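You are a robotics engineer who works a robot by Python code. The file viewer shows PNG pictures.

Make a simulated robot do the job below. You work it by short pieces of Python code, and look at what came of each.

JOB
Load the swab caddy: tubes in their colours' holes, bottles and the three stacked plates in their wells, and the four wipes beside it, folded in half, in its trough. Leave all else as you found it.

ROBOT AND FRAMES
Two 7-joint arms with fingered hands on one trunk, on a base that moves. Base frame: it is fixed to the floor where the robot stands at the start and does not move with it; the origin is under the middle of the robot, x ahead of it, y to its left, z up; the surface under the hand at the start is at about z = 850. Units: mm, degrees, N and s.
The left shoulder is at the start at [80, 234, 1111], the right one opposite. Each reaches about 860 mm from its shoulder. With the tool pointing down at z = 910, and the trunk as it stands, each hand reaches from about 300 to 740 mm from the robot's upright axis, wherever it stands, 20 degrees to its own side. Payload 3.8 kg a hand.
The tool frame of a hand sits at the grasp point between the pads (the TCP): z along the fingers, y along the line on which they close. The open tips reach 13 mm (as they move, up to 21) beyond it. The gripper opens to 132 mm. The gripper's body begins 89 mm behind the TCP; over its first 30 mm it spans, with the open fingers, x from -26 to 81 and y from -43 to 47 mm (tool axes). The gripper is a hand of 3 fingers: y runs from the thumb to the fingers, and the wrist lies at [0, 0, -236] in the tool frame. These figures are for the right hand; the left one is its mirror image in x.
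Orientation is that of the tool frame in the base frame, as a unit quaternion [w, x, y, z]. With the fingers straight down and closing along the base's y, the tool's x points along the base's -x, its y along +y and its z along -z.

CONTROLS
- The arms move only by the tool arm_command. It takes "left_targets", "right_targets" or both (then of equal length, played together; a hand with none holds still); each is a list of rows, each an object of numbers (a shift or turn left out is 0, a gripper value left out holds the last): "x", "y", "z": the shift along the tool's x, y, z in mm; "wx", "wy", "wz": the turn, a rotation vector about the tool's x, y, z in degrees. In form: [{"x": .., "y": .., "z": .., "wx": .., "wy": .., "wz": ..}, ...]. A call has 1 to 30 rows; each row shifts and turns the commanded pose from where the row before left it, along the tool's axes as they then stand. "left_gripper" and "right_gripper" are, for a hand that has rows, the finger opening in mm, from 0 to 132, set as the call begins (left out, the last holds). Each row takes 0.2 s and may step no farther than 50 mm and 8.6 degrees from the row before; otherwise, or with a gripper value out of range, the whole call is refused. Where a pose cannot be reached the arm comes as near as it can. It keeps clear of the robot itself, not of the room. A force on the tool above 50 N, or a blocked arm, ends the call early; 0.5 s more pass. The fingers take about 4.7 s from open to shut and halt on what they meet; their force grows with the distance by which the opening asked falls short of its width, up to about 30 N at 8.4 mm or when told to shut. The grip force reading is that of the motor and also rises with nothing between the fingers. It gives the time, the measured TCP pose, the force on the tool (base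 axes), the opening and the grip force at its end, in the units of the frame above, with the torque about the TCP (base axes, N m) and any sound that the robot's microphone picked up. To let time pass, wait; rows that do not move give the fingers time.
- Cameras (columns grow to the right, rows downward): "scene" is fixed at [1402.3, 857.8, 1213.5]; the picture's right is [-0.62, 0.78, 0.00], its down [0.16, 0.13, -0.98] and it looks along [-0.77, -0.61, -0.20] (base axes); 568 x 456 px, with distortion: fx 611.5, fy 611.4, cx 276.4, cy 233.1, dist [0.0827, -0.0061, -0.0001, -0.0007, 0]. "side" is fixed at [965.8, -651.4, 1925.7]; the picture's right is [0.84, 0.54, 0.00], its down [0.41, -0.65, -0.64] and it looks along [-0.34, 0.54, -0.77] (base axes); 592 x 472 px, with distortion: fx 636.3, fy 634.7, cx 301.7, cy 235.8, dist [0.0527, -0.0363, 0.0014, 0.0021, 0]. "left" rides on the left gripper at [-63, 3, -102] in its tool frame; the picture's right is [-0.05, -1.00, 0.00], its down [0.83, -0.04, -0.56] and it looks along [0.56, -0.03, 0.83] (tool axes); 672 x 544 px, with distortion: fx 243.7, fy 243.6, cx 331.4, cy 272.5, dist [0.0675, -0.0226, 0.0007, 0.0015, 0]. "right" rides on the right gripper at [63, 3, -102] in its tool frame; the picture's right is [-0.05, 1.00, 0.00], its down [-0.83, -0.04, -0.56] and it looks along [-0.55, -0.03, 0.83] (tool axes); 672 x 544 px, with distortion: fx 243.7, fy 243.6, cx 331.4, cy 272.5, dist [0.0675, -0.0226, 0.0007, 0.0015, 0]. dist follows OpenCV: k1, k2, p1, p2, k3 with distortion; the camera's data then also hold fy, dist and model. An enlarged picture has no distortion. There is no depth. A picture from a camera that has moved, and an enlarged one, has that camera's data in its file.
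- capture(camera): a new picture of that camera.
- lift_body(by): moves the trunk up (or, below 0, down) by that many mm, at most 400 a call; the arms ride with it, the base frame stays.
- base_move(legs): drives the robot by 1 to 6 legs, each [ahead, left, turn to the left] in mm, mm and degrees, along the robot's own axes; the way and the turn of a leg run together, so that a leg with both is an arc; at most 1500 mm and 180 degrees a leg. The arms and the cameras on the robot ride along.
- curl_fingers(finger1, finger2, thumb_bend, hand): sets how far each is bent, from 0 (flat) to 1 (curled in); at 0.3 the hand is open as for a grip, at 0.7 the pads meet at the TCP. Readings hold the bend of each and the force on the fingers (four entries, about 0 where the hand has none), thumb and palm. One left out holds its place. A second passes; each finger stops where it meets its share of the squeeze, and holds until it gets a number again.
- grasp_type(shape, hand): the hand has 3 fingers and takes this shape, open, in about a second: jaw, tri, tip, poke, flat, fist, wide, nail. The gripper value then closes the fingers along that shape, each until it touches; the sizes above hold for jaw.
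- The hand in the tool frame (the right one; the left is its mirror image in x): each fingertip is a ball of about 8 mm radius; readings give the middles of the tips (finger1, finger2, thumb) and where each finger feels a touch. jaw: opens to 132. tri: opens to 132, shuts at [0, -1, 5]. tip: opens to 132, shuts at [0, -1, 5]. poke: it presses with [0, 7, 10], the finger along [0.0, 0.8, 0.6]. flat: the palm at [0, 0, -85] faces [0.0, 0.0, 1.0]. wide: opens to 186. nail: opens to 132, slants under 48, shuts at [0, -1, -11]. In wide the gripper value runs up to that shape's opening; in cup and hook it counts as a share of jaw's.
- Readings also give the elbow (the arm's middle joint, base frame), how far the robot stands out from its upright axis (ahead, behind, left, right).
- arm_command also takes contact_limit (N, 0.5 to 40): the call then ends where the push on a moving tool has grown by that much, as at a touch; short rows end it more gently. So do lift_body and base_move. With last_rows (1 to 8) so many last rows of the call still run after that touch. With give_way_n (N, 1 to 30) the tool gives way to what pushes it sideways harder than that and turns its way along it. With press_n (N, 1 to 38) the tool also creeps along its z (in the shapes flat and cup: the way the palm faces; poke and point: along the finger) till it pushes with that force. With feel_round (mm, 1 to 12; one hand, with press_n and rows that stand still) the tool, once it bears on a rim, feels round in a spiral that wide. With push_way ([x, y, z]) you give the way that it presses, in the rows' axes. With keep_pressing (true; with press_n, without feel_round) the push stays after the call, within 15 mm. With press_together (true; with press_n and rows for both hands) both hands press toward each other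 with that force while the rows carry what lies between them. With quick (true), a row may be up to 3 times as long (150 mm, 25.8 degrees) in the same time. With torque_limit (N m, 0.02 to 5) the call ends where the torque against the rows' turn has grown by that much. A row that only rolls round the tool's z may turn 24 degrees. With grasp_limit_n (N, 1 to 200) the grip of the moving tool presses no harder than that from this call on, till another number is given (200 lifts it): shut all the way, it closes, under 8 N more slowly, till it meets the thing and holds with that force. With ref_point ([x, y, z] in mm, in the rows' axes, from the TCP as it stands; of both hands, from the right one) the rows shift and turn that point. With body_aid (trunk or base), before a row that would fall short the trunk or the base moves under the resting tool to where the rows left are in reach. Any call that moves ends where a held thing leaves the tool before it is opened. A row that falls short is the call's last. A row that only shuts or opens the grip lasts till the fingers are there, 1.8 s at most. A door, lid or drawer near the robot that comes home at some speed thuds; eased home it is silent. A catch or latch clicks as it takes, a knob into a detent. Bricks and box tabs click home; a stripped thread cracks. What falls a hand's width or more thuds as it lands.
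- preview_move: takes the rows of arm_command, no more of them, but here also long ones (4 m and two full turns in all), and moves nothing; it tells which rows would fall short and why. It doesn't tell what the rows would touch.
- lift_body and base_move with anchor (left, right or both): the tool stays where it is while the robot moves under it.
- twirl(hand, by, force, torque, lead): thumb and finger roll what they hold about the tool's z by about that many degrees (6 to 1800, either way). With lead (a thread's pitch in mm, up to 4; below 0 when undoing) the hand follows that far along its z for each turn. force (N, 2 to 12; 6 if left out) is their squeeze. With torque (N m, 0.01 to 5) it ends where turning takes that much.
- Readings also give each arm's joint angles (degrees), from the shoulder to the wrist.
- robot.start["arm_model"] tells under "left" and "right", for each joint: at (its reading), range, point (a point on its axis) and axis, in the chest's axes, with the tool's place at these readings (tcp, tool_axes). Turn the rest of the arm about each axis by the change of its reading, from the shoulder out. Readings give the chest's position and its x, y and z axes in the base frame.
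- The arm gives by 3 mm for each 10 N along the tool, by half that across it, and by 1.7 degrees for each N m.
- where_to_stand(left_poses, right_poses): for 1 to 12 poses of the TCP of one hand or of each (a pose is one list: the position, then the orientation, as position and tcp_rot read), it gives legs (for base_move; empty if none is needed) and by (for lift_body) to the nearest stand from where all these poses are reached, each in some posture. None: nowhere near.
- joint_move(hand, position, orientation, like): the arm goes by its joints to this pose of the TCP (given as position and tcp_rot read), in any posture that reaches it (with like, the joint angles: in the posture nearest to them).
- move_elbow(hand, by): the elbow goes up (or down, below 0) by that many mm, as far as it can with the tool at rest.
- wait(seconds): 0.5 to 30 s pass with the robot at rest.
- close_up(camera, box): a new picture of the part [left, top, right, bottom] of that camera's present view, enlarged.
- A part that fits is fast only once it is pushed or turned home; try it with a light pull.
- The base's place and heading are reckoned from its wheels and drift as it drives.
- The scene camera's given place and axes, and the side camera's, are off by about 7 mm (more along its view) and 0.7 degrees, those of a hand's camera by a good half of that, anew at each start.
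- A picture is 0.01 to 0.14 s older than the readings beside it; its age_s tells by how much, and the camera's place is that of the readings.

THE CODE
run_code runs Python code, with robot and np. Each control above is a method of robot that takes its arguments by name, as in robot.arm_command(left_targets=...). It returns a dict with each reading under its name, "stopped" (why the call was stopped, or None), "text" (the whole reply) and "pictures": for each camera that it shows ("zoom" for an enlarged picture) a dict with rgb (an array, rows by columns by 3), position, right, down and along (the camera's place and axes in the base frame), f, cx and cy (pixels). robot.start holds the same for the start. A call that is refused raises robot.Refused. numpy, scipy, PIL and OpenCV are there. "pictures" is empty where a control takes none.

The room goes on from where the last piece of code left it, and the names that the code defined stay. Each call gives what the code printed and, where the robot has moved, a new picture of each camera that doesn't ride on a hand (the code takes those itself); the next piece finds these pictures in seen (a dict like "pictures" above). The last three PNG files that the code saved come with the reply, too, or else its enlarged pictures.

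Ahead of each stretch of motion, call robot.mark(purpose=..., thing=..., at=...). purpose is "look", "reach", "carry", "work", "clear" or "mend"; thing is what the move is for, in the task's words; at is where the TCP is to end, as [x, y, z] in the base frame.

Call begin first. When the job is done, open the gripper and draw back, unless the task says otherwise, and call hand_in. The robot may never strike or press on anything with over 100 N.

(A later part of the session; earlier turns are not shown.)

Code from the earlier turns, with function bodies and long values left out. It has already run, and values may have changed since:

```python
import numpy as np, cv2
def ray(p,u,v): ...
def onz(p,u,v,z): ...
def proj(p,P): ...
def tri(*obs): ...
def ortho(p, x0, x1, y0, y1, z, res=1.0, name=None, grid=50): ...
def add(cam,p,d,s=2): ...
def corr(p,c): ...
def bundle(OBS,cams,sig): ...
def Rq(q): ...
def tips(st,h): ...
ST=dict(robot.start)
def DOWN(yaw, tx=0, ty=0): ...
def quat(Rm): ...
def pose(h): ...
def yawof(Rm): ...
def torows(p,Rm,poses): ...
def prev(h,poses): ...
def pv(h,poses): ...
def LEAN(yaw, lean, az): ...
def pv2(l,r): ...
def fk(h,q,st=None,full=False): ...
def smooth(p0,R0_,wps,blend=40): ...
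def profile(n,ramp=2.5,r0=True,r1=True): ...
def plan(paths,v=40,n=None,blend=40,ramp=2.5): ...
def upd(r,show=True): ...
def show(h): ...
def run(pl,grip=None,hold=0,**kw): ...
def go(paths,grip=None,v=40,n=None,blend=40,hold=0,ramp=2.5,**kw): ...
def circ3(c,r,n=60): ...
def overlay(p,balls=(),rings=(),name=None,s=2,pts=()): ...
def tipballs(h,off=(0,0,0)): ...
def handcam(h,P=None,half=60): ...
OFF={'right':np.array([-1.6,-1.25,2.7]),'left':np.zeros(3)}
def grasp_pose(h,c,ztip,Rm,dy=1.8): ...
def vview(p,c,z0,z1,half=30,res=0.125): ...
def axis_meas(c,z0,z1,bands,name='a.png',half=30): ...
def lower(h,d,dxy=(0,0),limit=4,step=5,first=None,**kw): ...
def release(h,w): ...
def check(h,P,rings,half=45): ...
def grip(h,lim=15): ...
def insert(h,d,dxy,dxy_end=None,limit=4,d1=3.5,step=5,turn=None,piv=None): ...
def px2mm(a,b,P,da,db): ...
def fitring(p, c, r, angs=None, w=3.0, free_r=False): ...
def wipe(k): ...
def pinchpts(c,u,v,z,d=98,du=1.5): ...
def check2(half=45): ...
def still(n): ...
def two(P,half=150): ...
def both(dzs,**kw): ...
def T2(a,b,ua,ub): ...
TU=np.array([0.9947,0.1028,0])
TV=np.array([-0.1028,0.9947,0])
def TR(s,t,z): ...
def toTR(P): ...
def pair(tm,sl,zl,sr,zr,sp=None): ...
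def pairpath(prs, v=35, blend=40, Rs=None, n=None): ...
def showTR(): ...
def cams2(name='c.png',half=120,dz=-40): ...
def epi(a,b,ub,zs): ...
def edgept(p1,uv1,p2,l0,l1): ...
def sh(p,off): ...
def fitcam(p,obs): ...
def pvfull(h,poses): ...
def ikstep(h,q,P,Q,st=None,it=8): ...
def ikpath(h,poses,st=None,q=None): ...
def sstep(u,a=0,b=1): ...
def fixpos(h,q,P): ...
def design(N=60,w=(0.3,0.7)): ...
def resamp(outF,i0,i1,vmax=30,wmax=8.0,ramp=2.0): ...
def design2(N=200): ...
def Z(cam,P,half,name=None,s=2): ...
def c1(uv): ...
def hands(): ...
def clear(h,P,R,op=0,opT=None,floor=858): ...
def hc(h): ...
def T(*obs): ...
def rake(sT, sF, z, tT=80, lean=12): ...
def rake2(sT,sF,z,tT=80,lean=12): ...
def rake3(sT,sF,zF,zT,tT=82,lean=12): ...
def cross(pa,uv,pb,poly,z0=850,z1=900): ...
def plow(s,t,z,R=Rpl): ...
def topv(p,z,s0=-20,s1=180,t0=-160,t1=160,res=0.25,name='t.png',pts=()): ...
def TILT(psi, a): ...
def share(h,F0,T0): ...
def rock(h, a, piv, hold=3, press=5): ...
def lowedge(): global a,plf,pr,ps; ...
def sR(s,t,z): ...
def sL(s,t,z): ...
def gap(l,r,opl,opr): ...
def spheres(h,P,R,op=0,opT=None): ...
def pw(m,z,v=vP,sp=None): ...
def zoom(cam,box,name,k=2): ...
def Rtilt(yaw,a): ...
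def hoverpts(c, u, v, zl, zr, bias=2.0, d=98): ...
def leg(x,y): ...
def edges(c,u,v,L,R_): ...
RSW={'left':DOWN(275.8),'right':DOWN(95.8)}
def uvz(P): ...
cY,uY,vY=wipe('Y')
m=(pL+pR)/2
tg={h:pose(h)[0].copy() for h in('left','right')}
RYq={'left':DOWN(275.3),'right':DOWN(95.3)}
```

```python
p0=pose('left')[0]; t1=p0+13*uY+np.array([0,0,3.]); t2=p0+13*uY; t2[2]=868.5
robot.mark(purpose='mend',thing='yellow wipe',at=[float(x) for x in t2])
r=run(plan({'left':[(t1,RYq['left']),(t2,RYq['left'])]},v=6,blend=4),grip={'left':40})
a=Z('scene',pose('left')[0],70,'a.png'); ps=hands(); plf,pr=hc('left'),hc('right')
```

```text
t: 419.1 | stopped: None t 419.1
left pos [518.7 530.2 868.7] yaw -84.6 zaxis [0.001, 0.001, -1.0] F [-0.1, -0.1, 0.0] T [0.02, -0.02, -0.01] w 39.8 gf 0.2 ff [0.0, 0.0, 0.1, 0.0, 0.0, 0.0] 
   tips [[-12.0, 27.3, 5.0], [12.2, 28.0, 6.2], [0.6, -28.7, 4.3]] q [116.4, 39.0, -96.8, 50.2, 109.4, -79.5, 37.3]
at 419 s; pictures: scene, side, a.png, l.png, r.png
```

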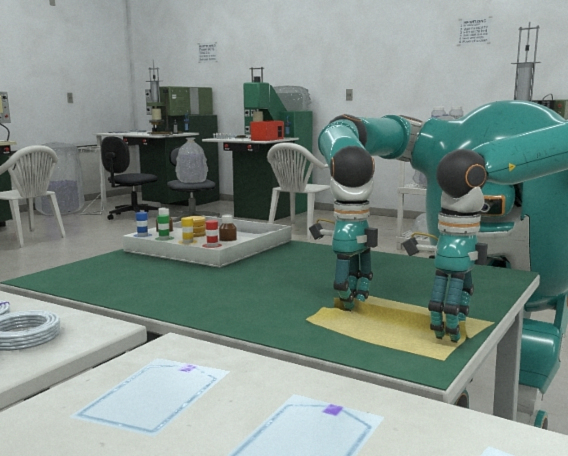

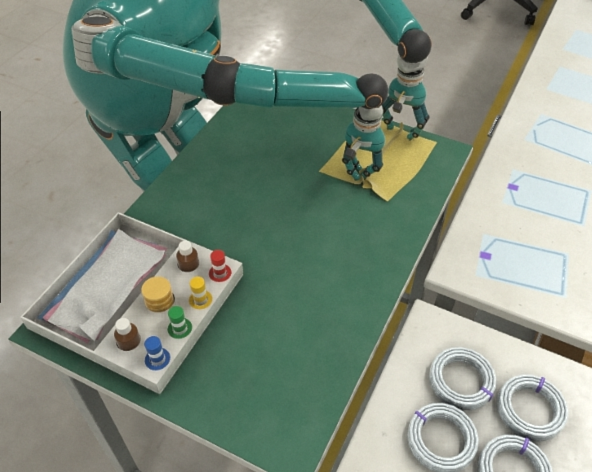

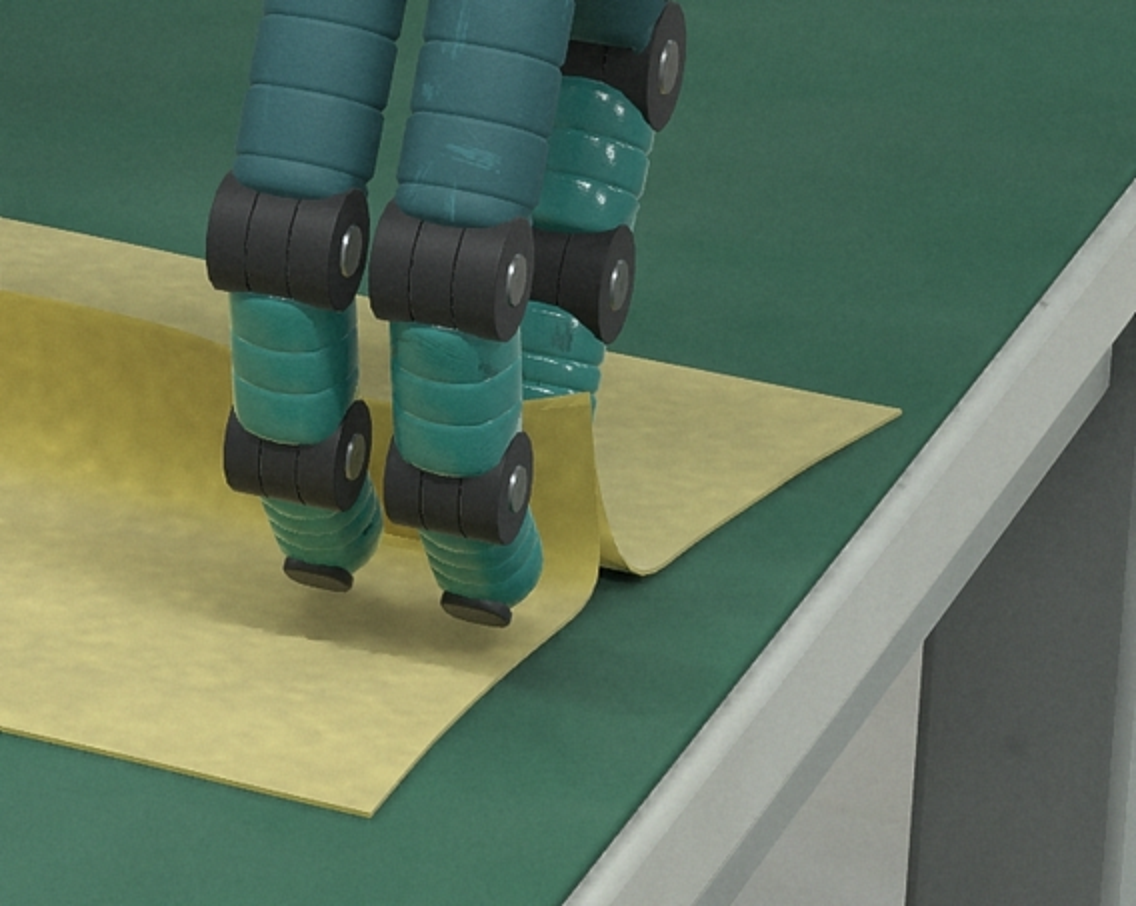

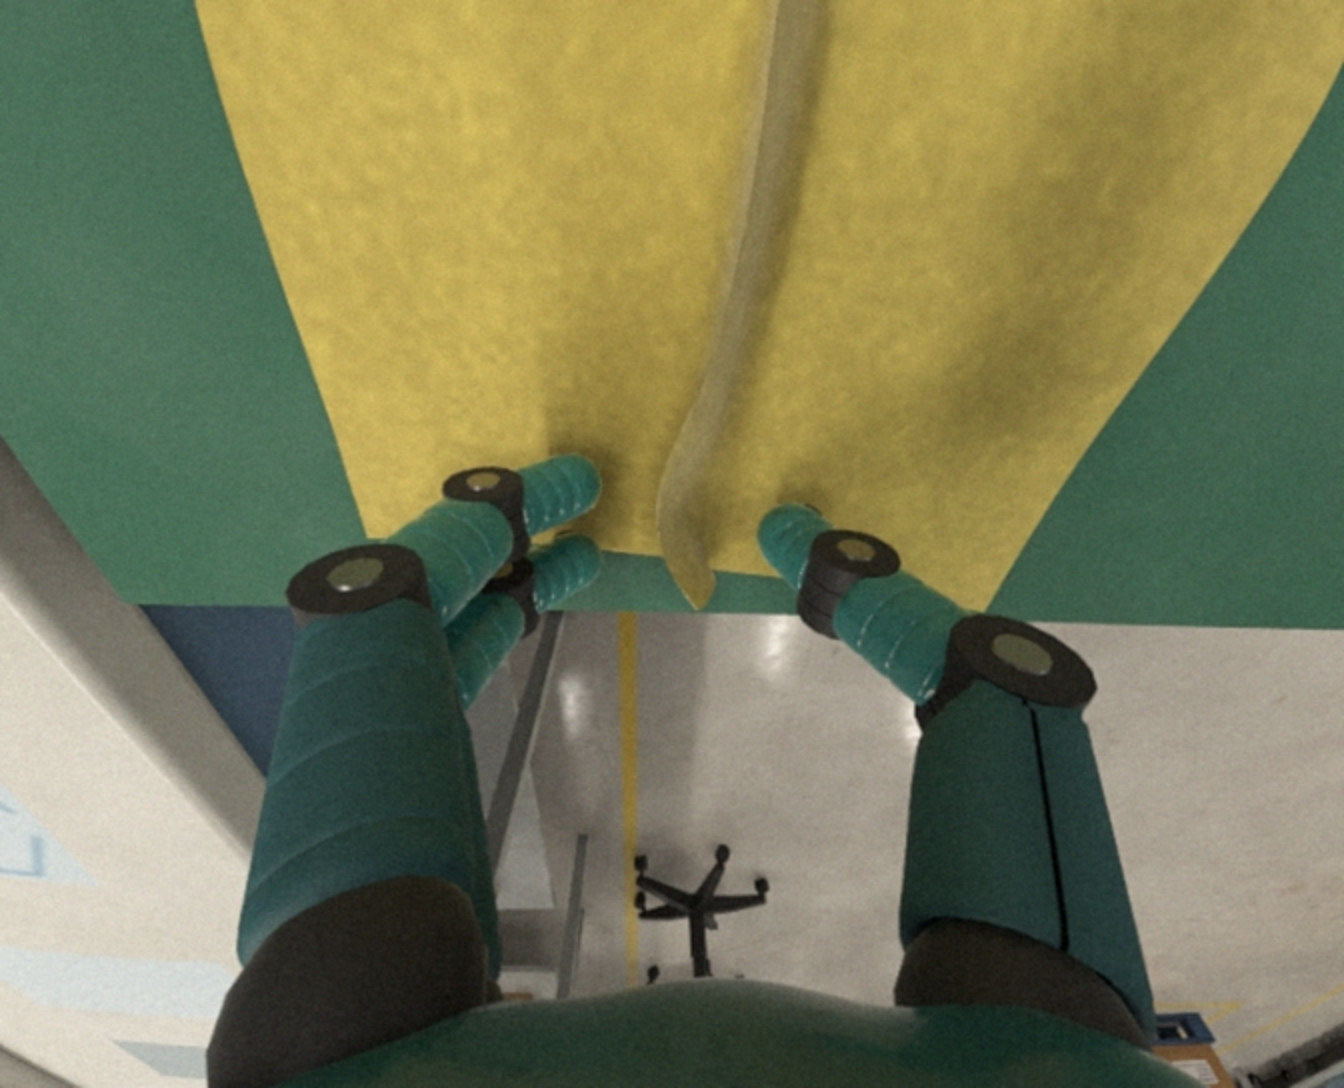

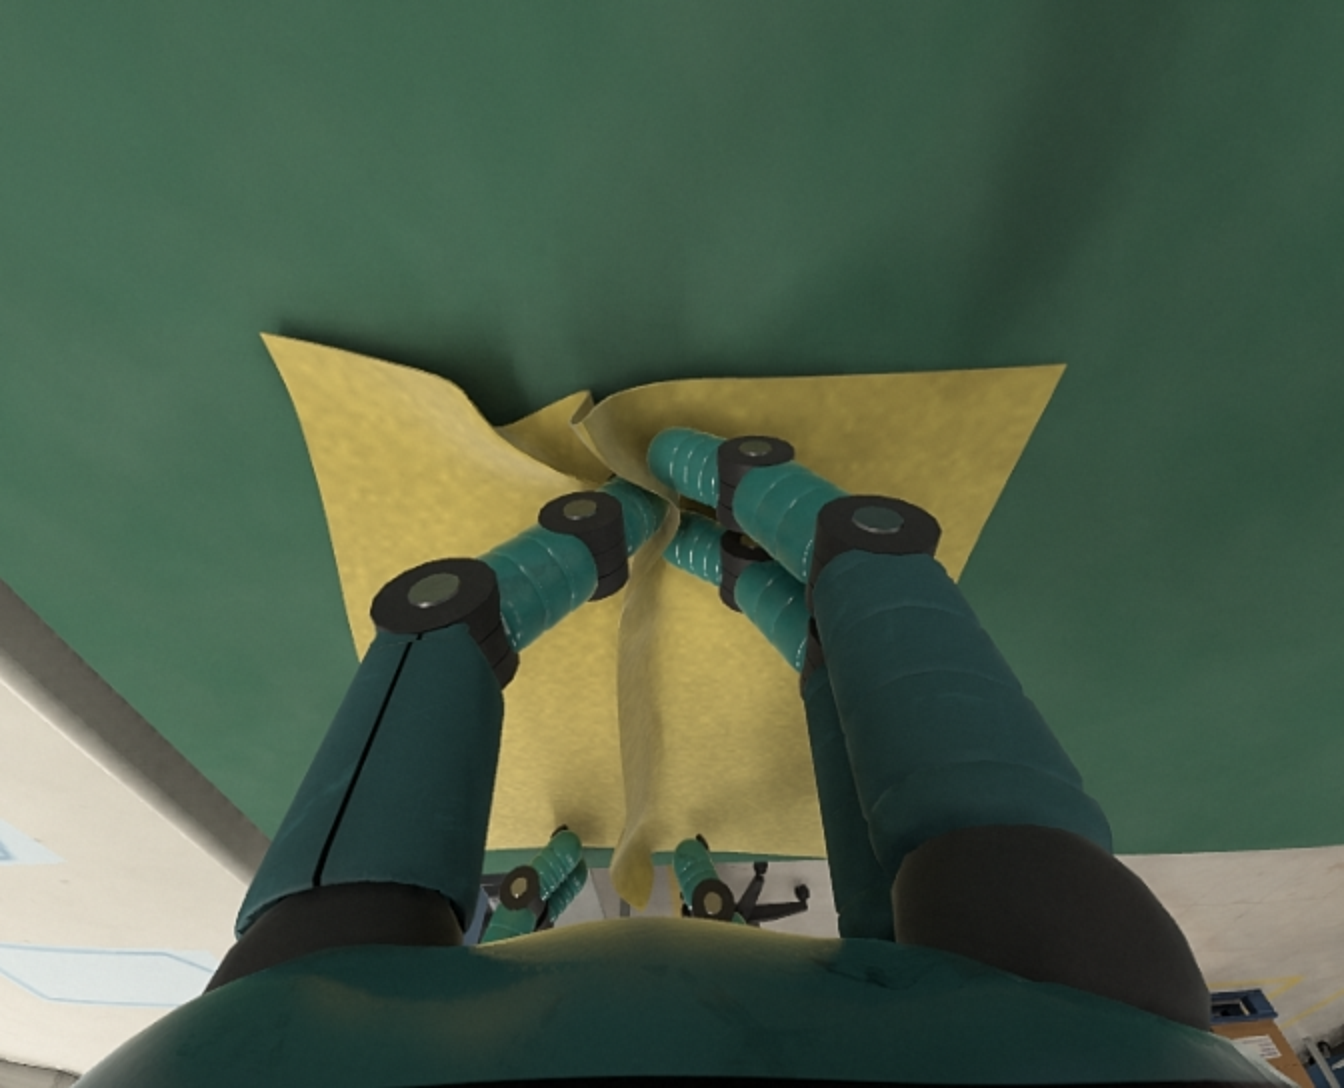

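```python
t2=pose('left')[0]-4*uY-2*vY+np.array([0,0,2.])
robot.mark(purpose='work',thing='yellow wipe',at=[float(x) for x in t2])
r=run(plan({'left':[(t2,RYq['left'])]},n=3),grip={'left':0},hold=5,grasp_limit_n=20)
pL,pR=pose('left')[0]+OFF['left'],pose('right')[0]+OFF['right']; d0=np.linalg.norm((pL-pR)[:2]); print(d0)
m=(pL+pR)/2; SP=float(d0-8); vd=(pL-pR)*[1,1,0]/d0
prs=[pw(m,888,v=vd,sp=SP+2),pw(m-TU*10,985,v=TV),pw(m-TU*150,1046,v=TV)]
pl=pairpath(prs,v=18,blend=[10,35],Rs=[RSW]*3); pvt=pv2(pl['left'],pl['right']); print(len(pl['left']),pvt)
if pvt.startswith('every') and ST['left_grasp_force']>15:
    robot.mark(purpose='carry',thing='yellow wipe',at=[float(x) for x in prs[-1]['left']])
    r=run(pl); m=(pose('left')[0]+OFF['left']+pose('right')[0]+OFF['right'])/2
    a=Z('side',m-[0,0,50],150,'a.png'); b=Z('scene',m-[0,0,50],150,'b.png'); z1=zoom('right',[200,100,470,480],'r.png')
```

```text
t: 421.2 | stopped: None t 421.2
left pos [515.  527.5 871. ] yaw -85.1 zaxis [0.001, 0.001, -1.0] F [0.0, 0.3, -0.1] T [-0.03, -0.01, -0.01] w 0.0 gf 20.1 ff [0.0, 0.0, 0.0, 0.1, 0.0, 0.1] 
   tips [[-11.4, 5.4, 5.3], [12.2, 4.7, 5.4], [0.0, -7.8, 4.5]] q [116.8, 39.7, -96.7, 52.1, 109.2, -79.4, 38.0]
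188.73433709847288
18 every row is in reach
t: 425.5 | stopped: None t 425.5
left pos [ 353.9  508.1 1046.4] yaw -84.2 zaxis [-0.003, -0.006, -1.0] F [-0.2, 0.3, -0.1] T [-0.04, -0.03, -0.01] w 0.0 gf 19.9 ff [0.1, 0.0, 0.1, 0.1, 0.0, 0.0] 
   tips [[-11.4, 5.4, 5.3], [12.2, 3.4, 5.9], [-0.5, -7.0, 4.0]] q [137.1, 62.1, -91.5, 96.2, 117.4, -89.6, 65.5]
right pos [ 374.3  324.4 1042.4] yaw 95.8 zaxis [0.001, -0.001, -1.0] F [0.1, 0.1, 0.2] T [-0.01, 0.01, 0.0] w 0.0 gf 20.3 ff [0.0, 0.0, 0.0, 0.0, 0.0, 0.0] 
   tips [[13.2, 5.7, 6.7], [-12.2, 5.9, 5.8], [-0.5, -7.1, 5.8]] q [134.9, 49.9, -87.3, 86.9, -64.7, 91.2, 60.6]
at 426 s; pictures: scene, side, a.png, b.png, r.png
```

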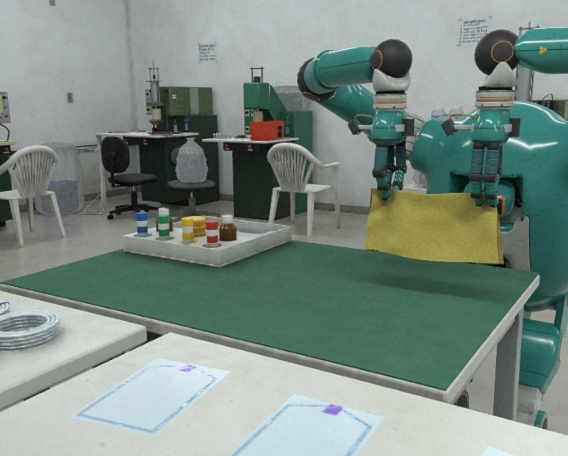

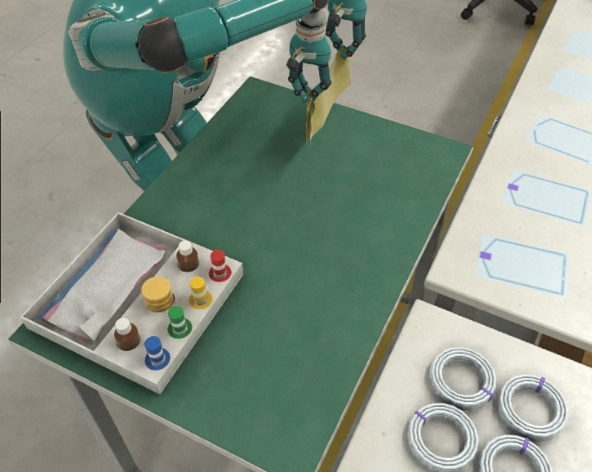

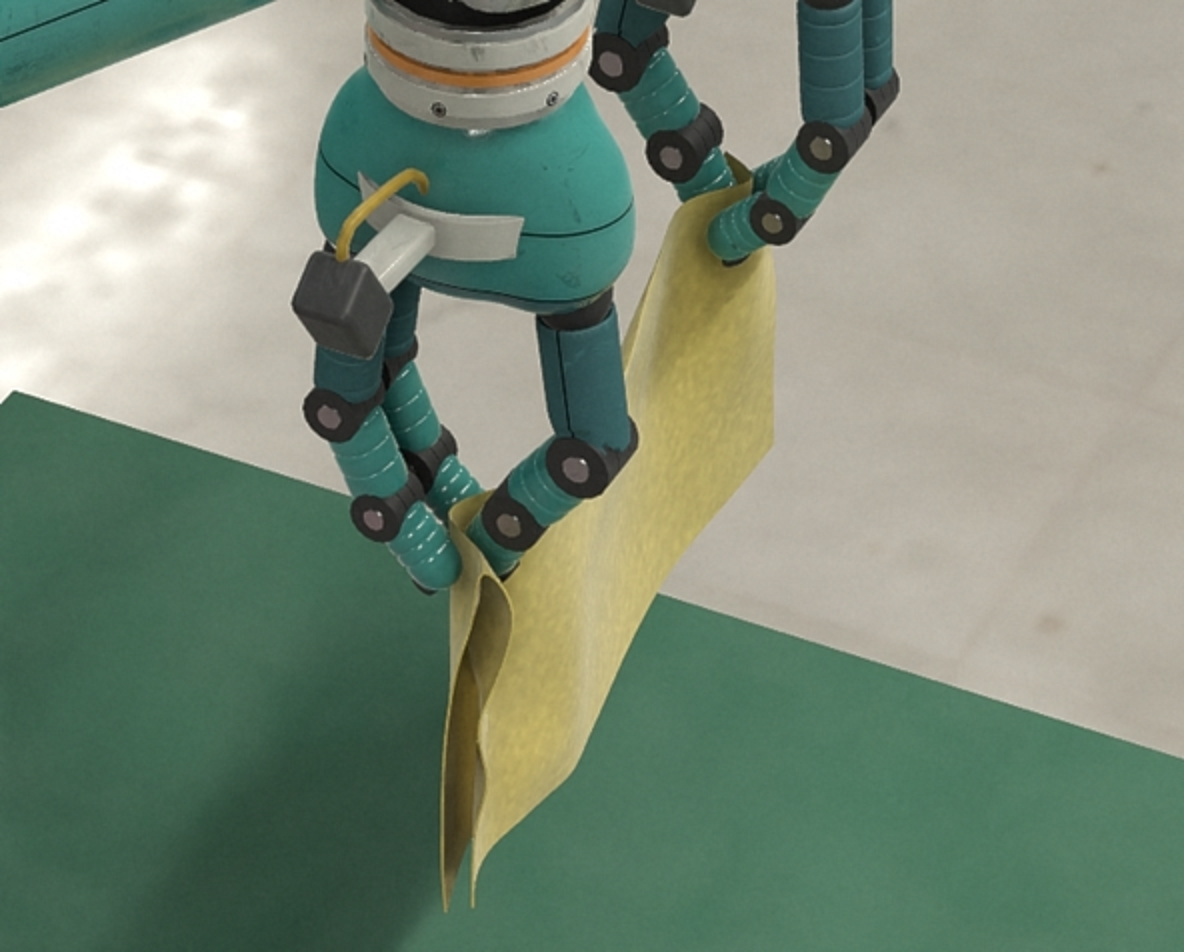

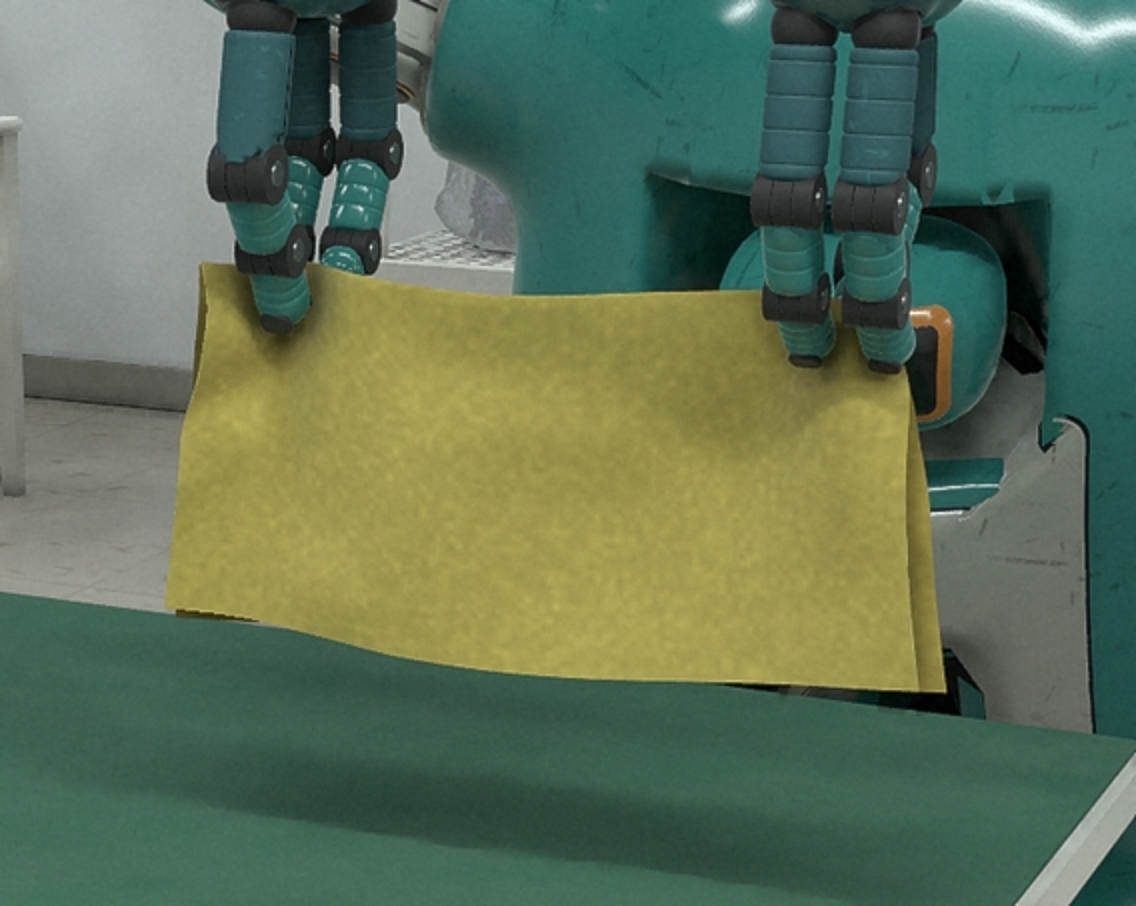

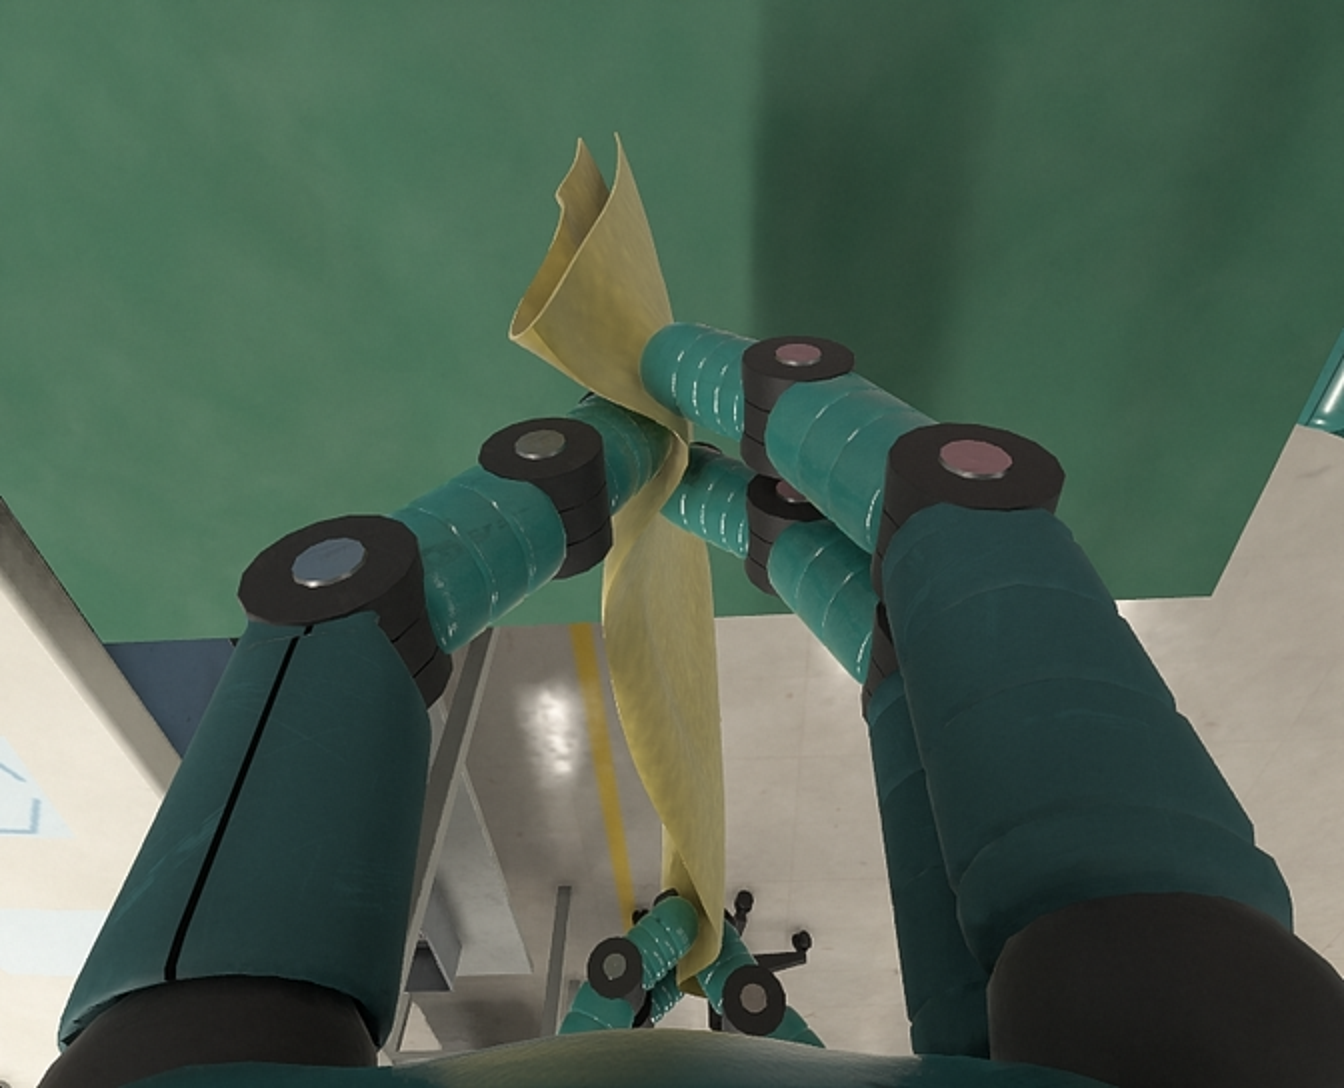

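```python
for nm,ua,ub in(('farR',(473,909),(166,608)),('nearR',(446,911),(176,616)),('farL',(773,445),(919,691)),('foldR',(484,577),(201,263))):
    print(nm,uvz(T2(a,b,ua,ub)))
print('far edge',[uvz(onz(a,*c1(uv),m[2]-112)).tolist() for uv in ((500,840),(573,772),(620,670),(680,560))])
goal=TR(-30,2,1046); X,Y,H=ST['robot x, y, heading']; lg=leg(X+goal[0]-m[0],Y+goal[1]-m[1]); print(lg,X+goal[0]-m[0],Y+goal[1]-m[1])
robot.mark(purpose='carry',thing='yellow wipe',at=[float(x) for x in TR(-30,92,1046)])
r=upd(robot.base_move(legs=[lg])); print(ST['robot x, y, heading'])
for h in RSW: show(h)
showTR(); lowedge()
```

```text
[397.9 285.7 933.4] [0.2, 0.2]
farR [  22.2 -131.  -111.7]
[389.  284.7 928.9] [0.0, 0.0]
nearR [  13.3 -131.1 -116.2]
[363.9 527.  936. ] [0.6, 0.6]
farL [  13.2  112.5 -109.2]
[ 394.8  294.1 1050.5] [0.5, 0.5]
foldR [  20.  -122.3    5.4]
far edge [[15.9, -99.4, -112.0], [22.3, -61.0, -112.0], [14.8, -10.2, -112.0], [8.9, 48.3, -112.0]]
[-247.02160523434307, -640.6005499436981, 0.0] -366.19660000000005 -281.14459999999997
t: 432.0 | stopped: None t 432.0
[-373.2, -268.8, 1.0]
left pos [ 116.3 -136.2 1046.3] yaw -84.7 zaxis [-0.001, -0.004, -1.0] F [-0.4, 0.2, 0.2] T [-0.03, -0.07, -0.01] w 0.0 gf 20.6 ff [0.1, 0.1, 0.0, 0.1, 0.0, 0.0] 
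   tips [[-11.4, 5.4, 5.3], [12.2, 3.4, 5.9], [-0.5, -7.0, 4.0]] q [137.1, 62.0, -91.5, 96.1, 117.4, -89.7, 65.4]
right pos [ 135.1 -319.6 1042.3] yaw 95.3 zaxis [0.001, -0.001, -1.0] F [0.1, 0.2, 0.2] T [-0.03, 0.03, 0.01] w 0.0 gf 20.2 ff [0.1, 0.1, 0.0, 0.0, 0.1, 0.0] 
   tips [[13.2, 5.7, 6.7], [-12.2, 5.9, 5.8], [-0.5, -7.1, 5.8]] q [134.9, 49.8, -87.3, 86.7, -64.6, 91.2, 60.5]
left s,t,z [ -36.2   95.1 1045.3]
right s,t,z [ -37.4  -85.1 1044.8]
at 433 s; pictures: scene, side, a.png, l.png, r.png
```

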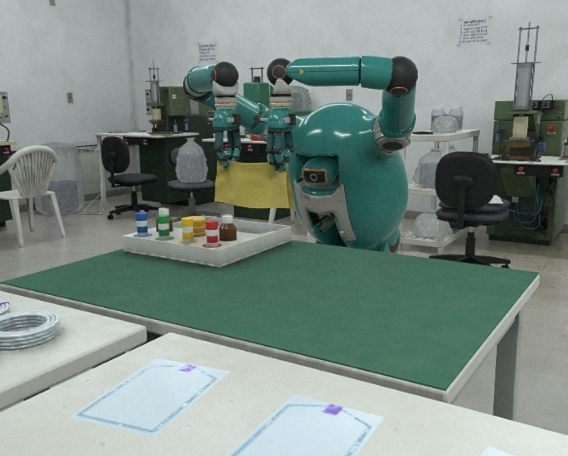

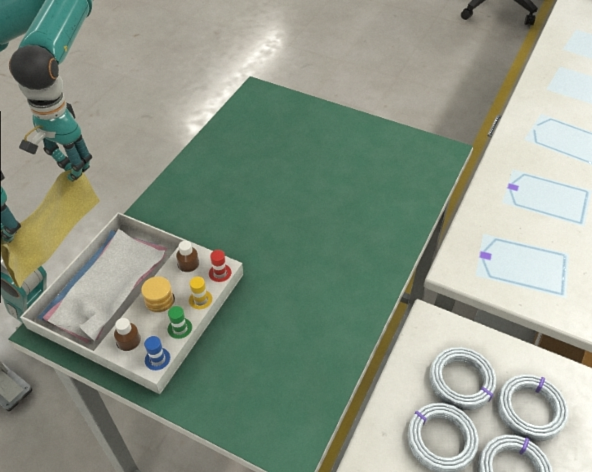

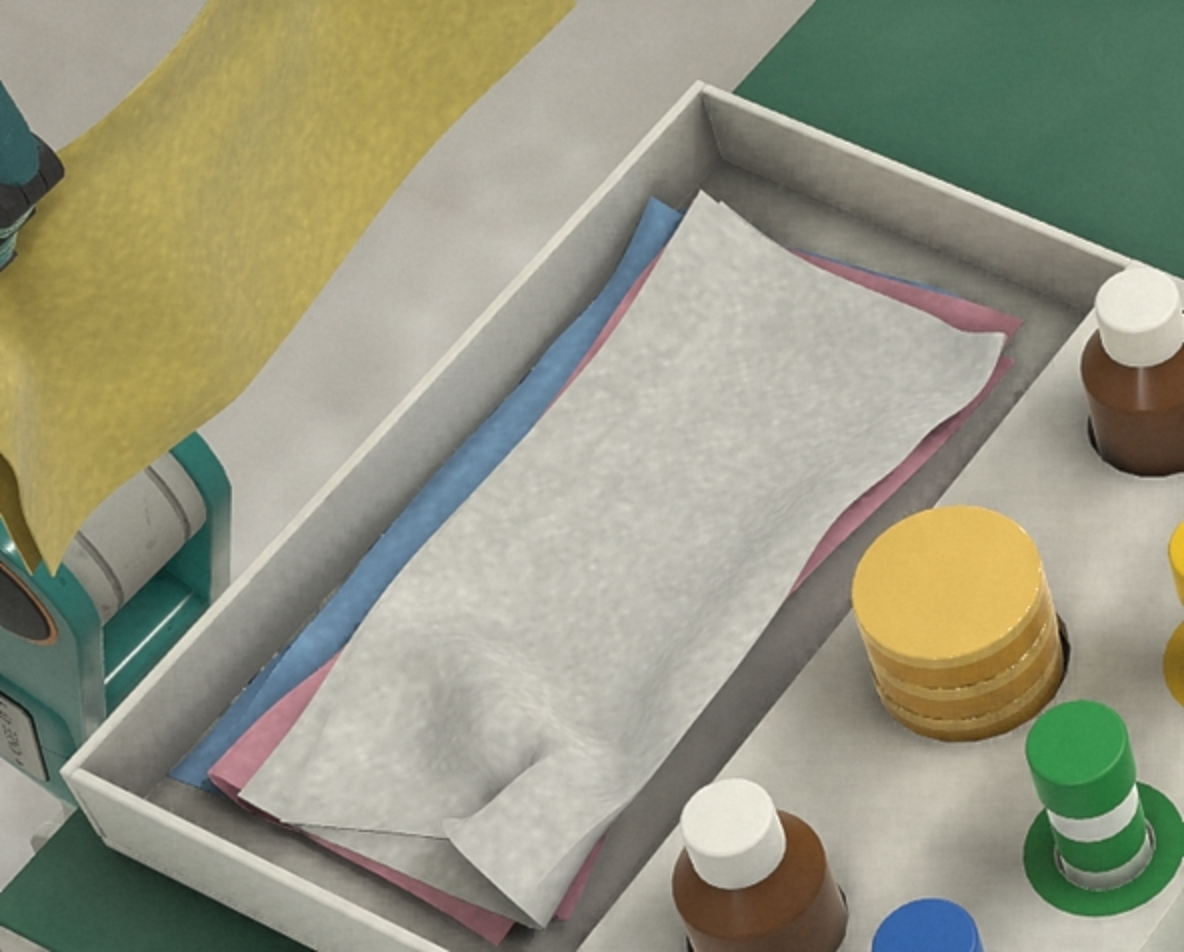

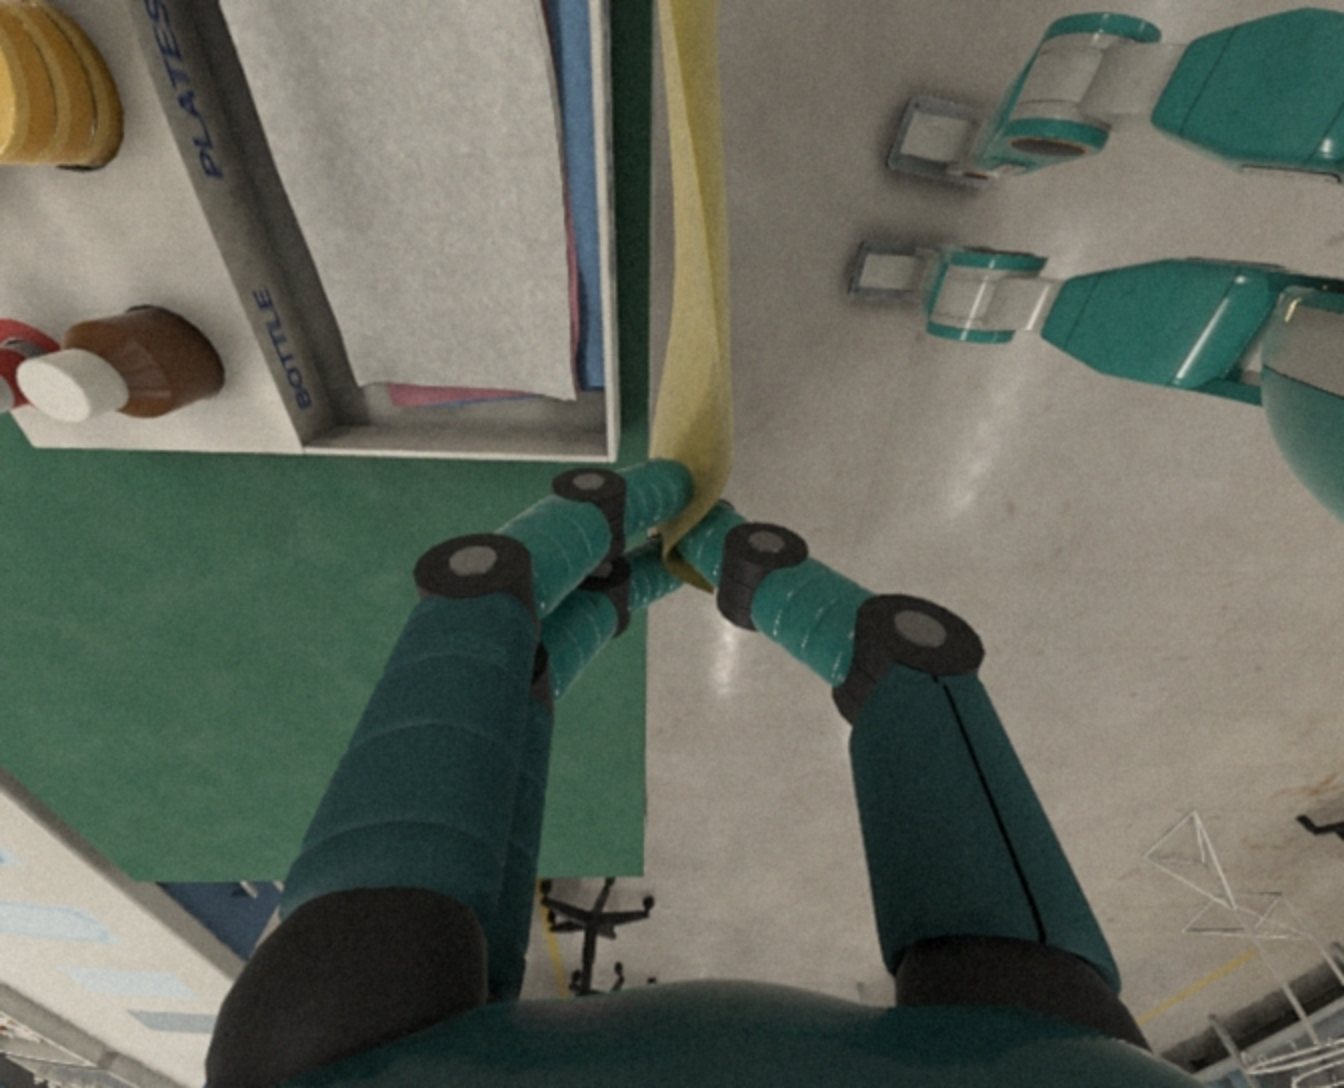

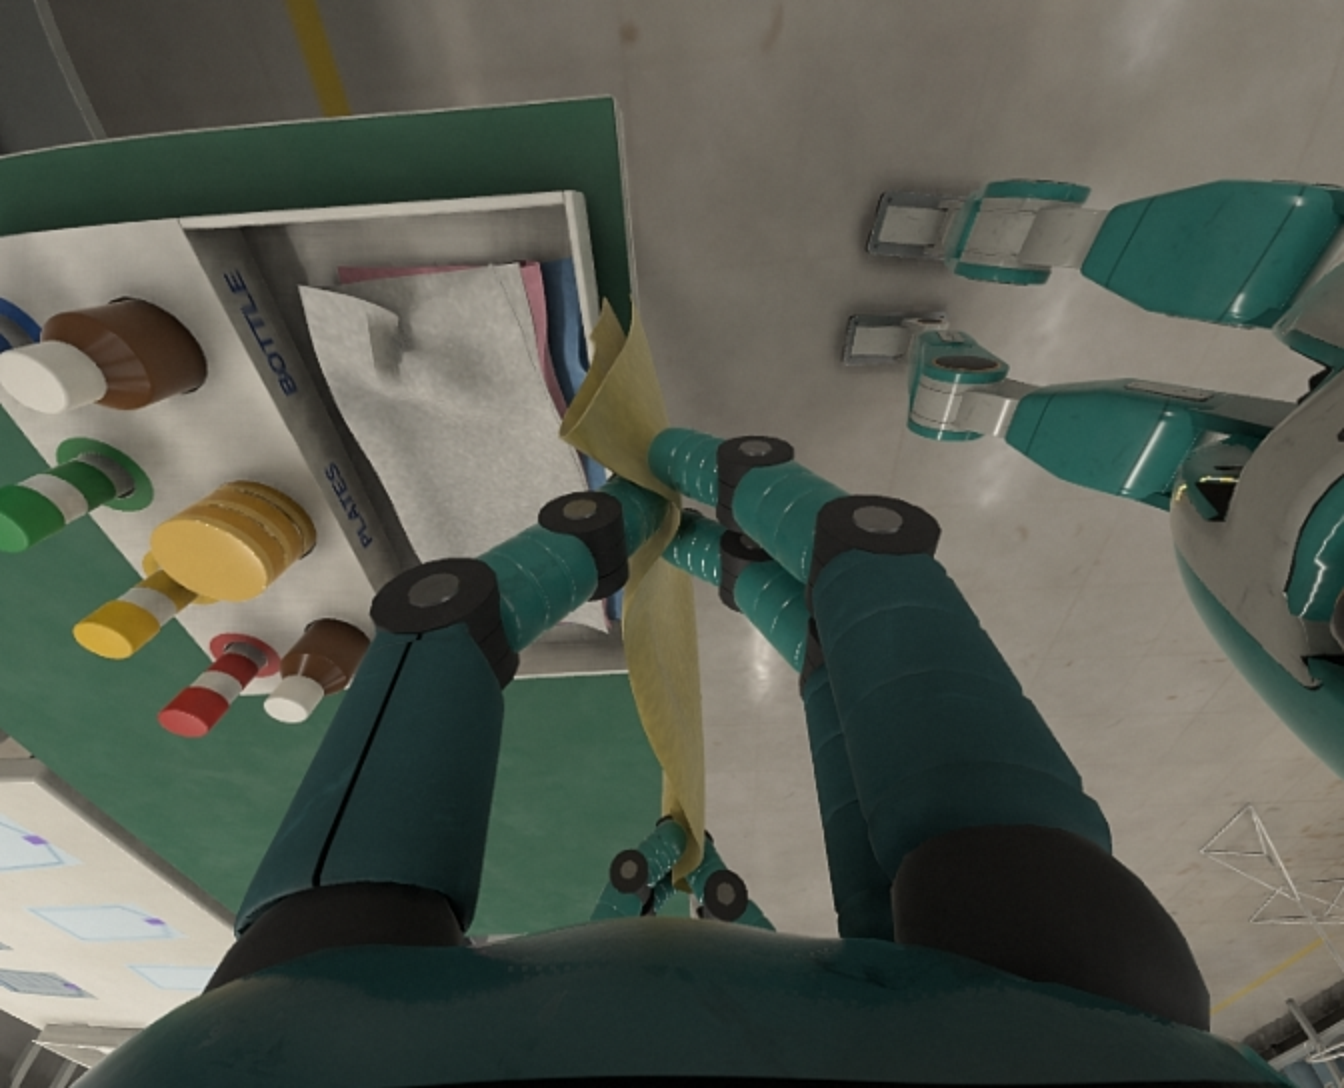

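```python
D=[]
for nm,p,uv,ref in (('deckL',plf,(303,447),(162.8,148.7)),('nearL',plf,(608,456),(0.3,147.6)),('deckR',pr,(183,229),(166.9,-148.3)),('nearR',pr,(563,205),(4.4,-148.6))):
    q=toTR(onz(p,*c1(uv),891.8)); print(nm,q); D.append(q[:2]-ref)
print(np.round(D,1),np.mean(D,0),SP)
print('corners',T((a,(53,575)),(pr,(604,297))),T((a,(34,574)),(pr,(632,295))))
```

```text
deckL [157.9 145.6 891.8]
nearL [ -6.4 142.9 891.8]
deckR [ 163.7 -152.5  891.8]
nearR [   0.5 -152.9  891.8]
[[-4.9 -3.1]
 [-6.7 -4.7]
 [-3.2 -4.2]
 [-3.9 -4.3]] [-4.7 -4.1] 180.73433709847288
corners (array([ -17.1, -120.4,  942.4]), [3.6, 3.6]) (array([ -27.2, -119.9,  936.1]), [3.5, 3.5])
at 433 s; pictures: none, as the robot has not moved
```

```python
for h in OFF: OFF[h]=OFF[h]+4.7*TU+4.1*TV
showTR(); SP=180.5
prs=[pair(5,-35,1020,-35,1020),pair(5,-35,984,-35,985),pair(5,0,979,0,980),pair(5,27,969,27,970),pair(5,53,952,52,953),pair(5,74,929,72,930)]
pl=pairpath(prs,v=13,blend=[10,10,10,12,12],Rs=[RSW]*len(prs)); pvt=pv2(pl['left'],pl['right']); print(len(pl['left']),pvt)
print({h:{k:min(clear(h,P,R,10)[k] for P,R in pl[h]) for k in('deck','items','near','side')} for h in pl})
fin=pair(5,122,892,122,892); print(pv2([(fin['left'],RSW['left'])],[(fin['right'],RSW['right'])]))
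if pvt.startswith('every'):
    robot.mark(purpose='carry',thing='yellow wipe',at=[float(x) for x in prs[-1]['left']])
    r=run(pl); showTR(); lowedge()
```

```text
left s,t,z [ -31.5   99.2 1045.3]
right s,t,z [ -32.7  -81.  1044.8]
17 every row is in reach
{'left': {'deck': 68, 'items': 65, 'near': 56, 'side': 41}, 'right': {'deck': 70, 'items': 68, 'near': 56, 'side': 49}}
every row is in reach
t: 436.9 | stopped: None t 436.9
left pos [ 221.3 -130.4  930.2] yaw -84.3 zaxis [0.001, 0.001, -1.0] F [-0.3, 0.1, -0.1] T [-0.02, -0.04, -0.01] w 0.0 gf 20.3 ff [0.0, 0.1, 0.1, 0.0, 0.1, 0.0] 
   tips [[-11.4, 5.4, 5.3], [12.2, 3.4, 5.9], [-0.5, -7.0, 4.0]] q [123.3, 49.7, -94.7, 73.7, 109.0, -81.9, 52.2]
right pos [ 240.  -314.2  927.1] yaw 95.8 zaxis [-0.003, -0.0, -1.0] F [-0.2, 0.1, 0.2] T [-0.03, -0.04, 0.01] w 0.0 gf 20.3 ff [0.1, 0.0, 0.0, 0.2, 0.0, 0.0] 
   tips [[13.2, 5.7, 6.7], [-12.2, 5.9, 5.8], [-0.5, -7.1, 5.8]] q [122.3, 35.9, -90.6, 59.6, -72.5, 85.2, 43.2]
left s,t,z [ 73.5  94.2 929.2]
right s,t,z [ 72.2 -86.4 929.6]
at 437 s; pictures: scene, side, a.png, l.png, r.png
```

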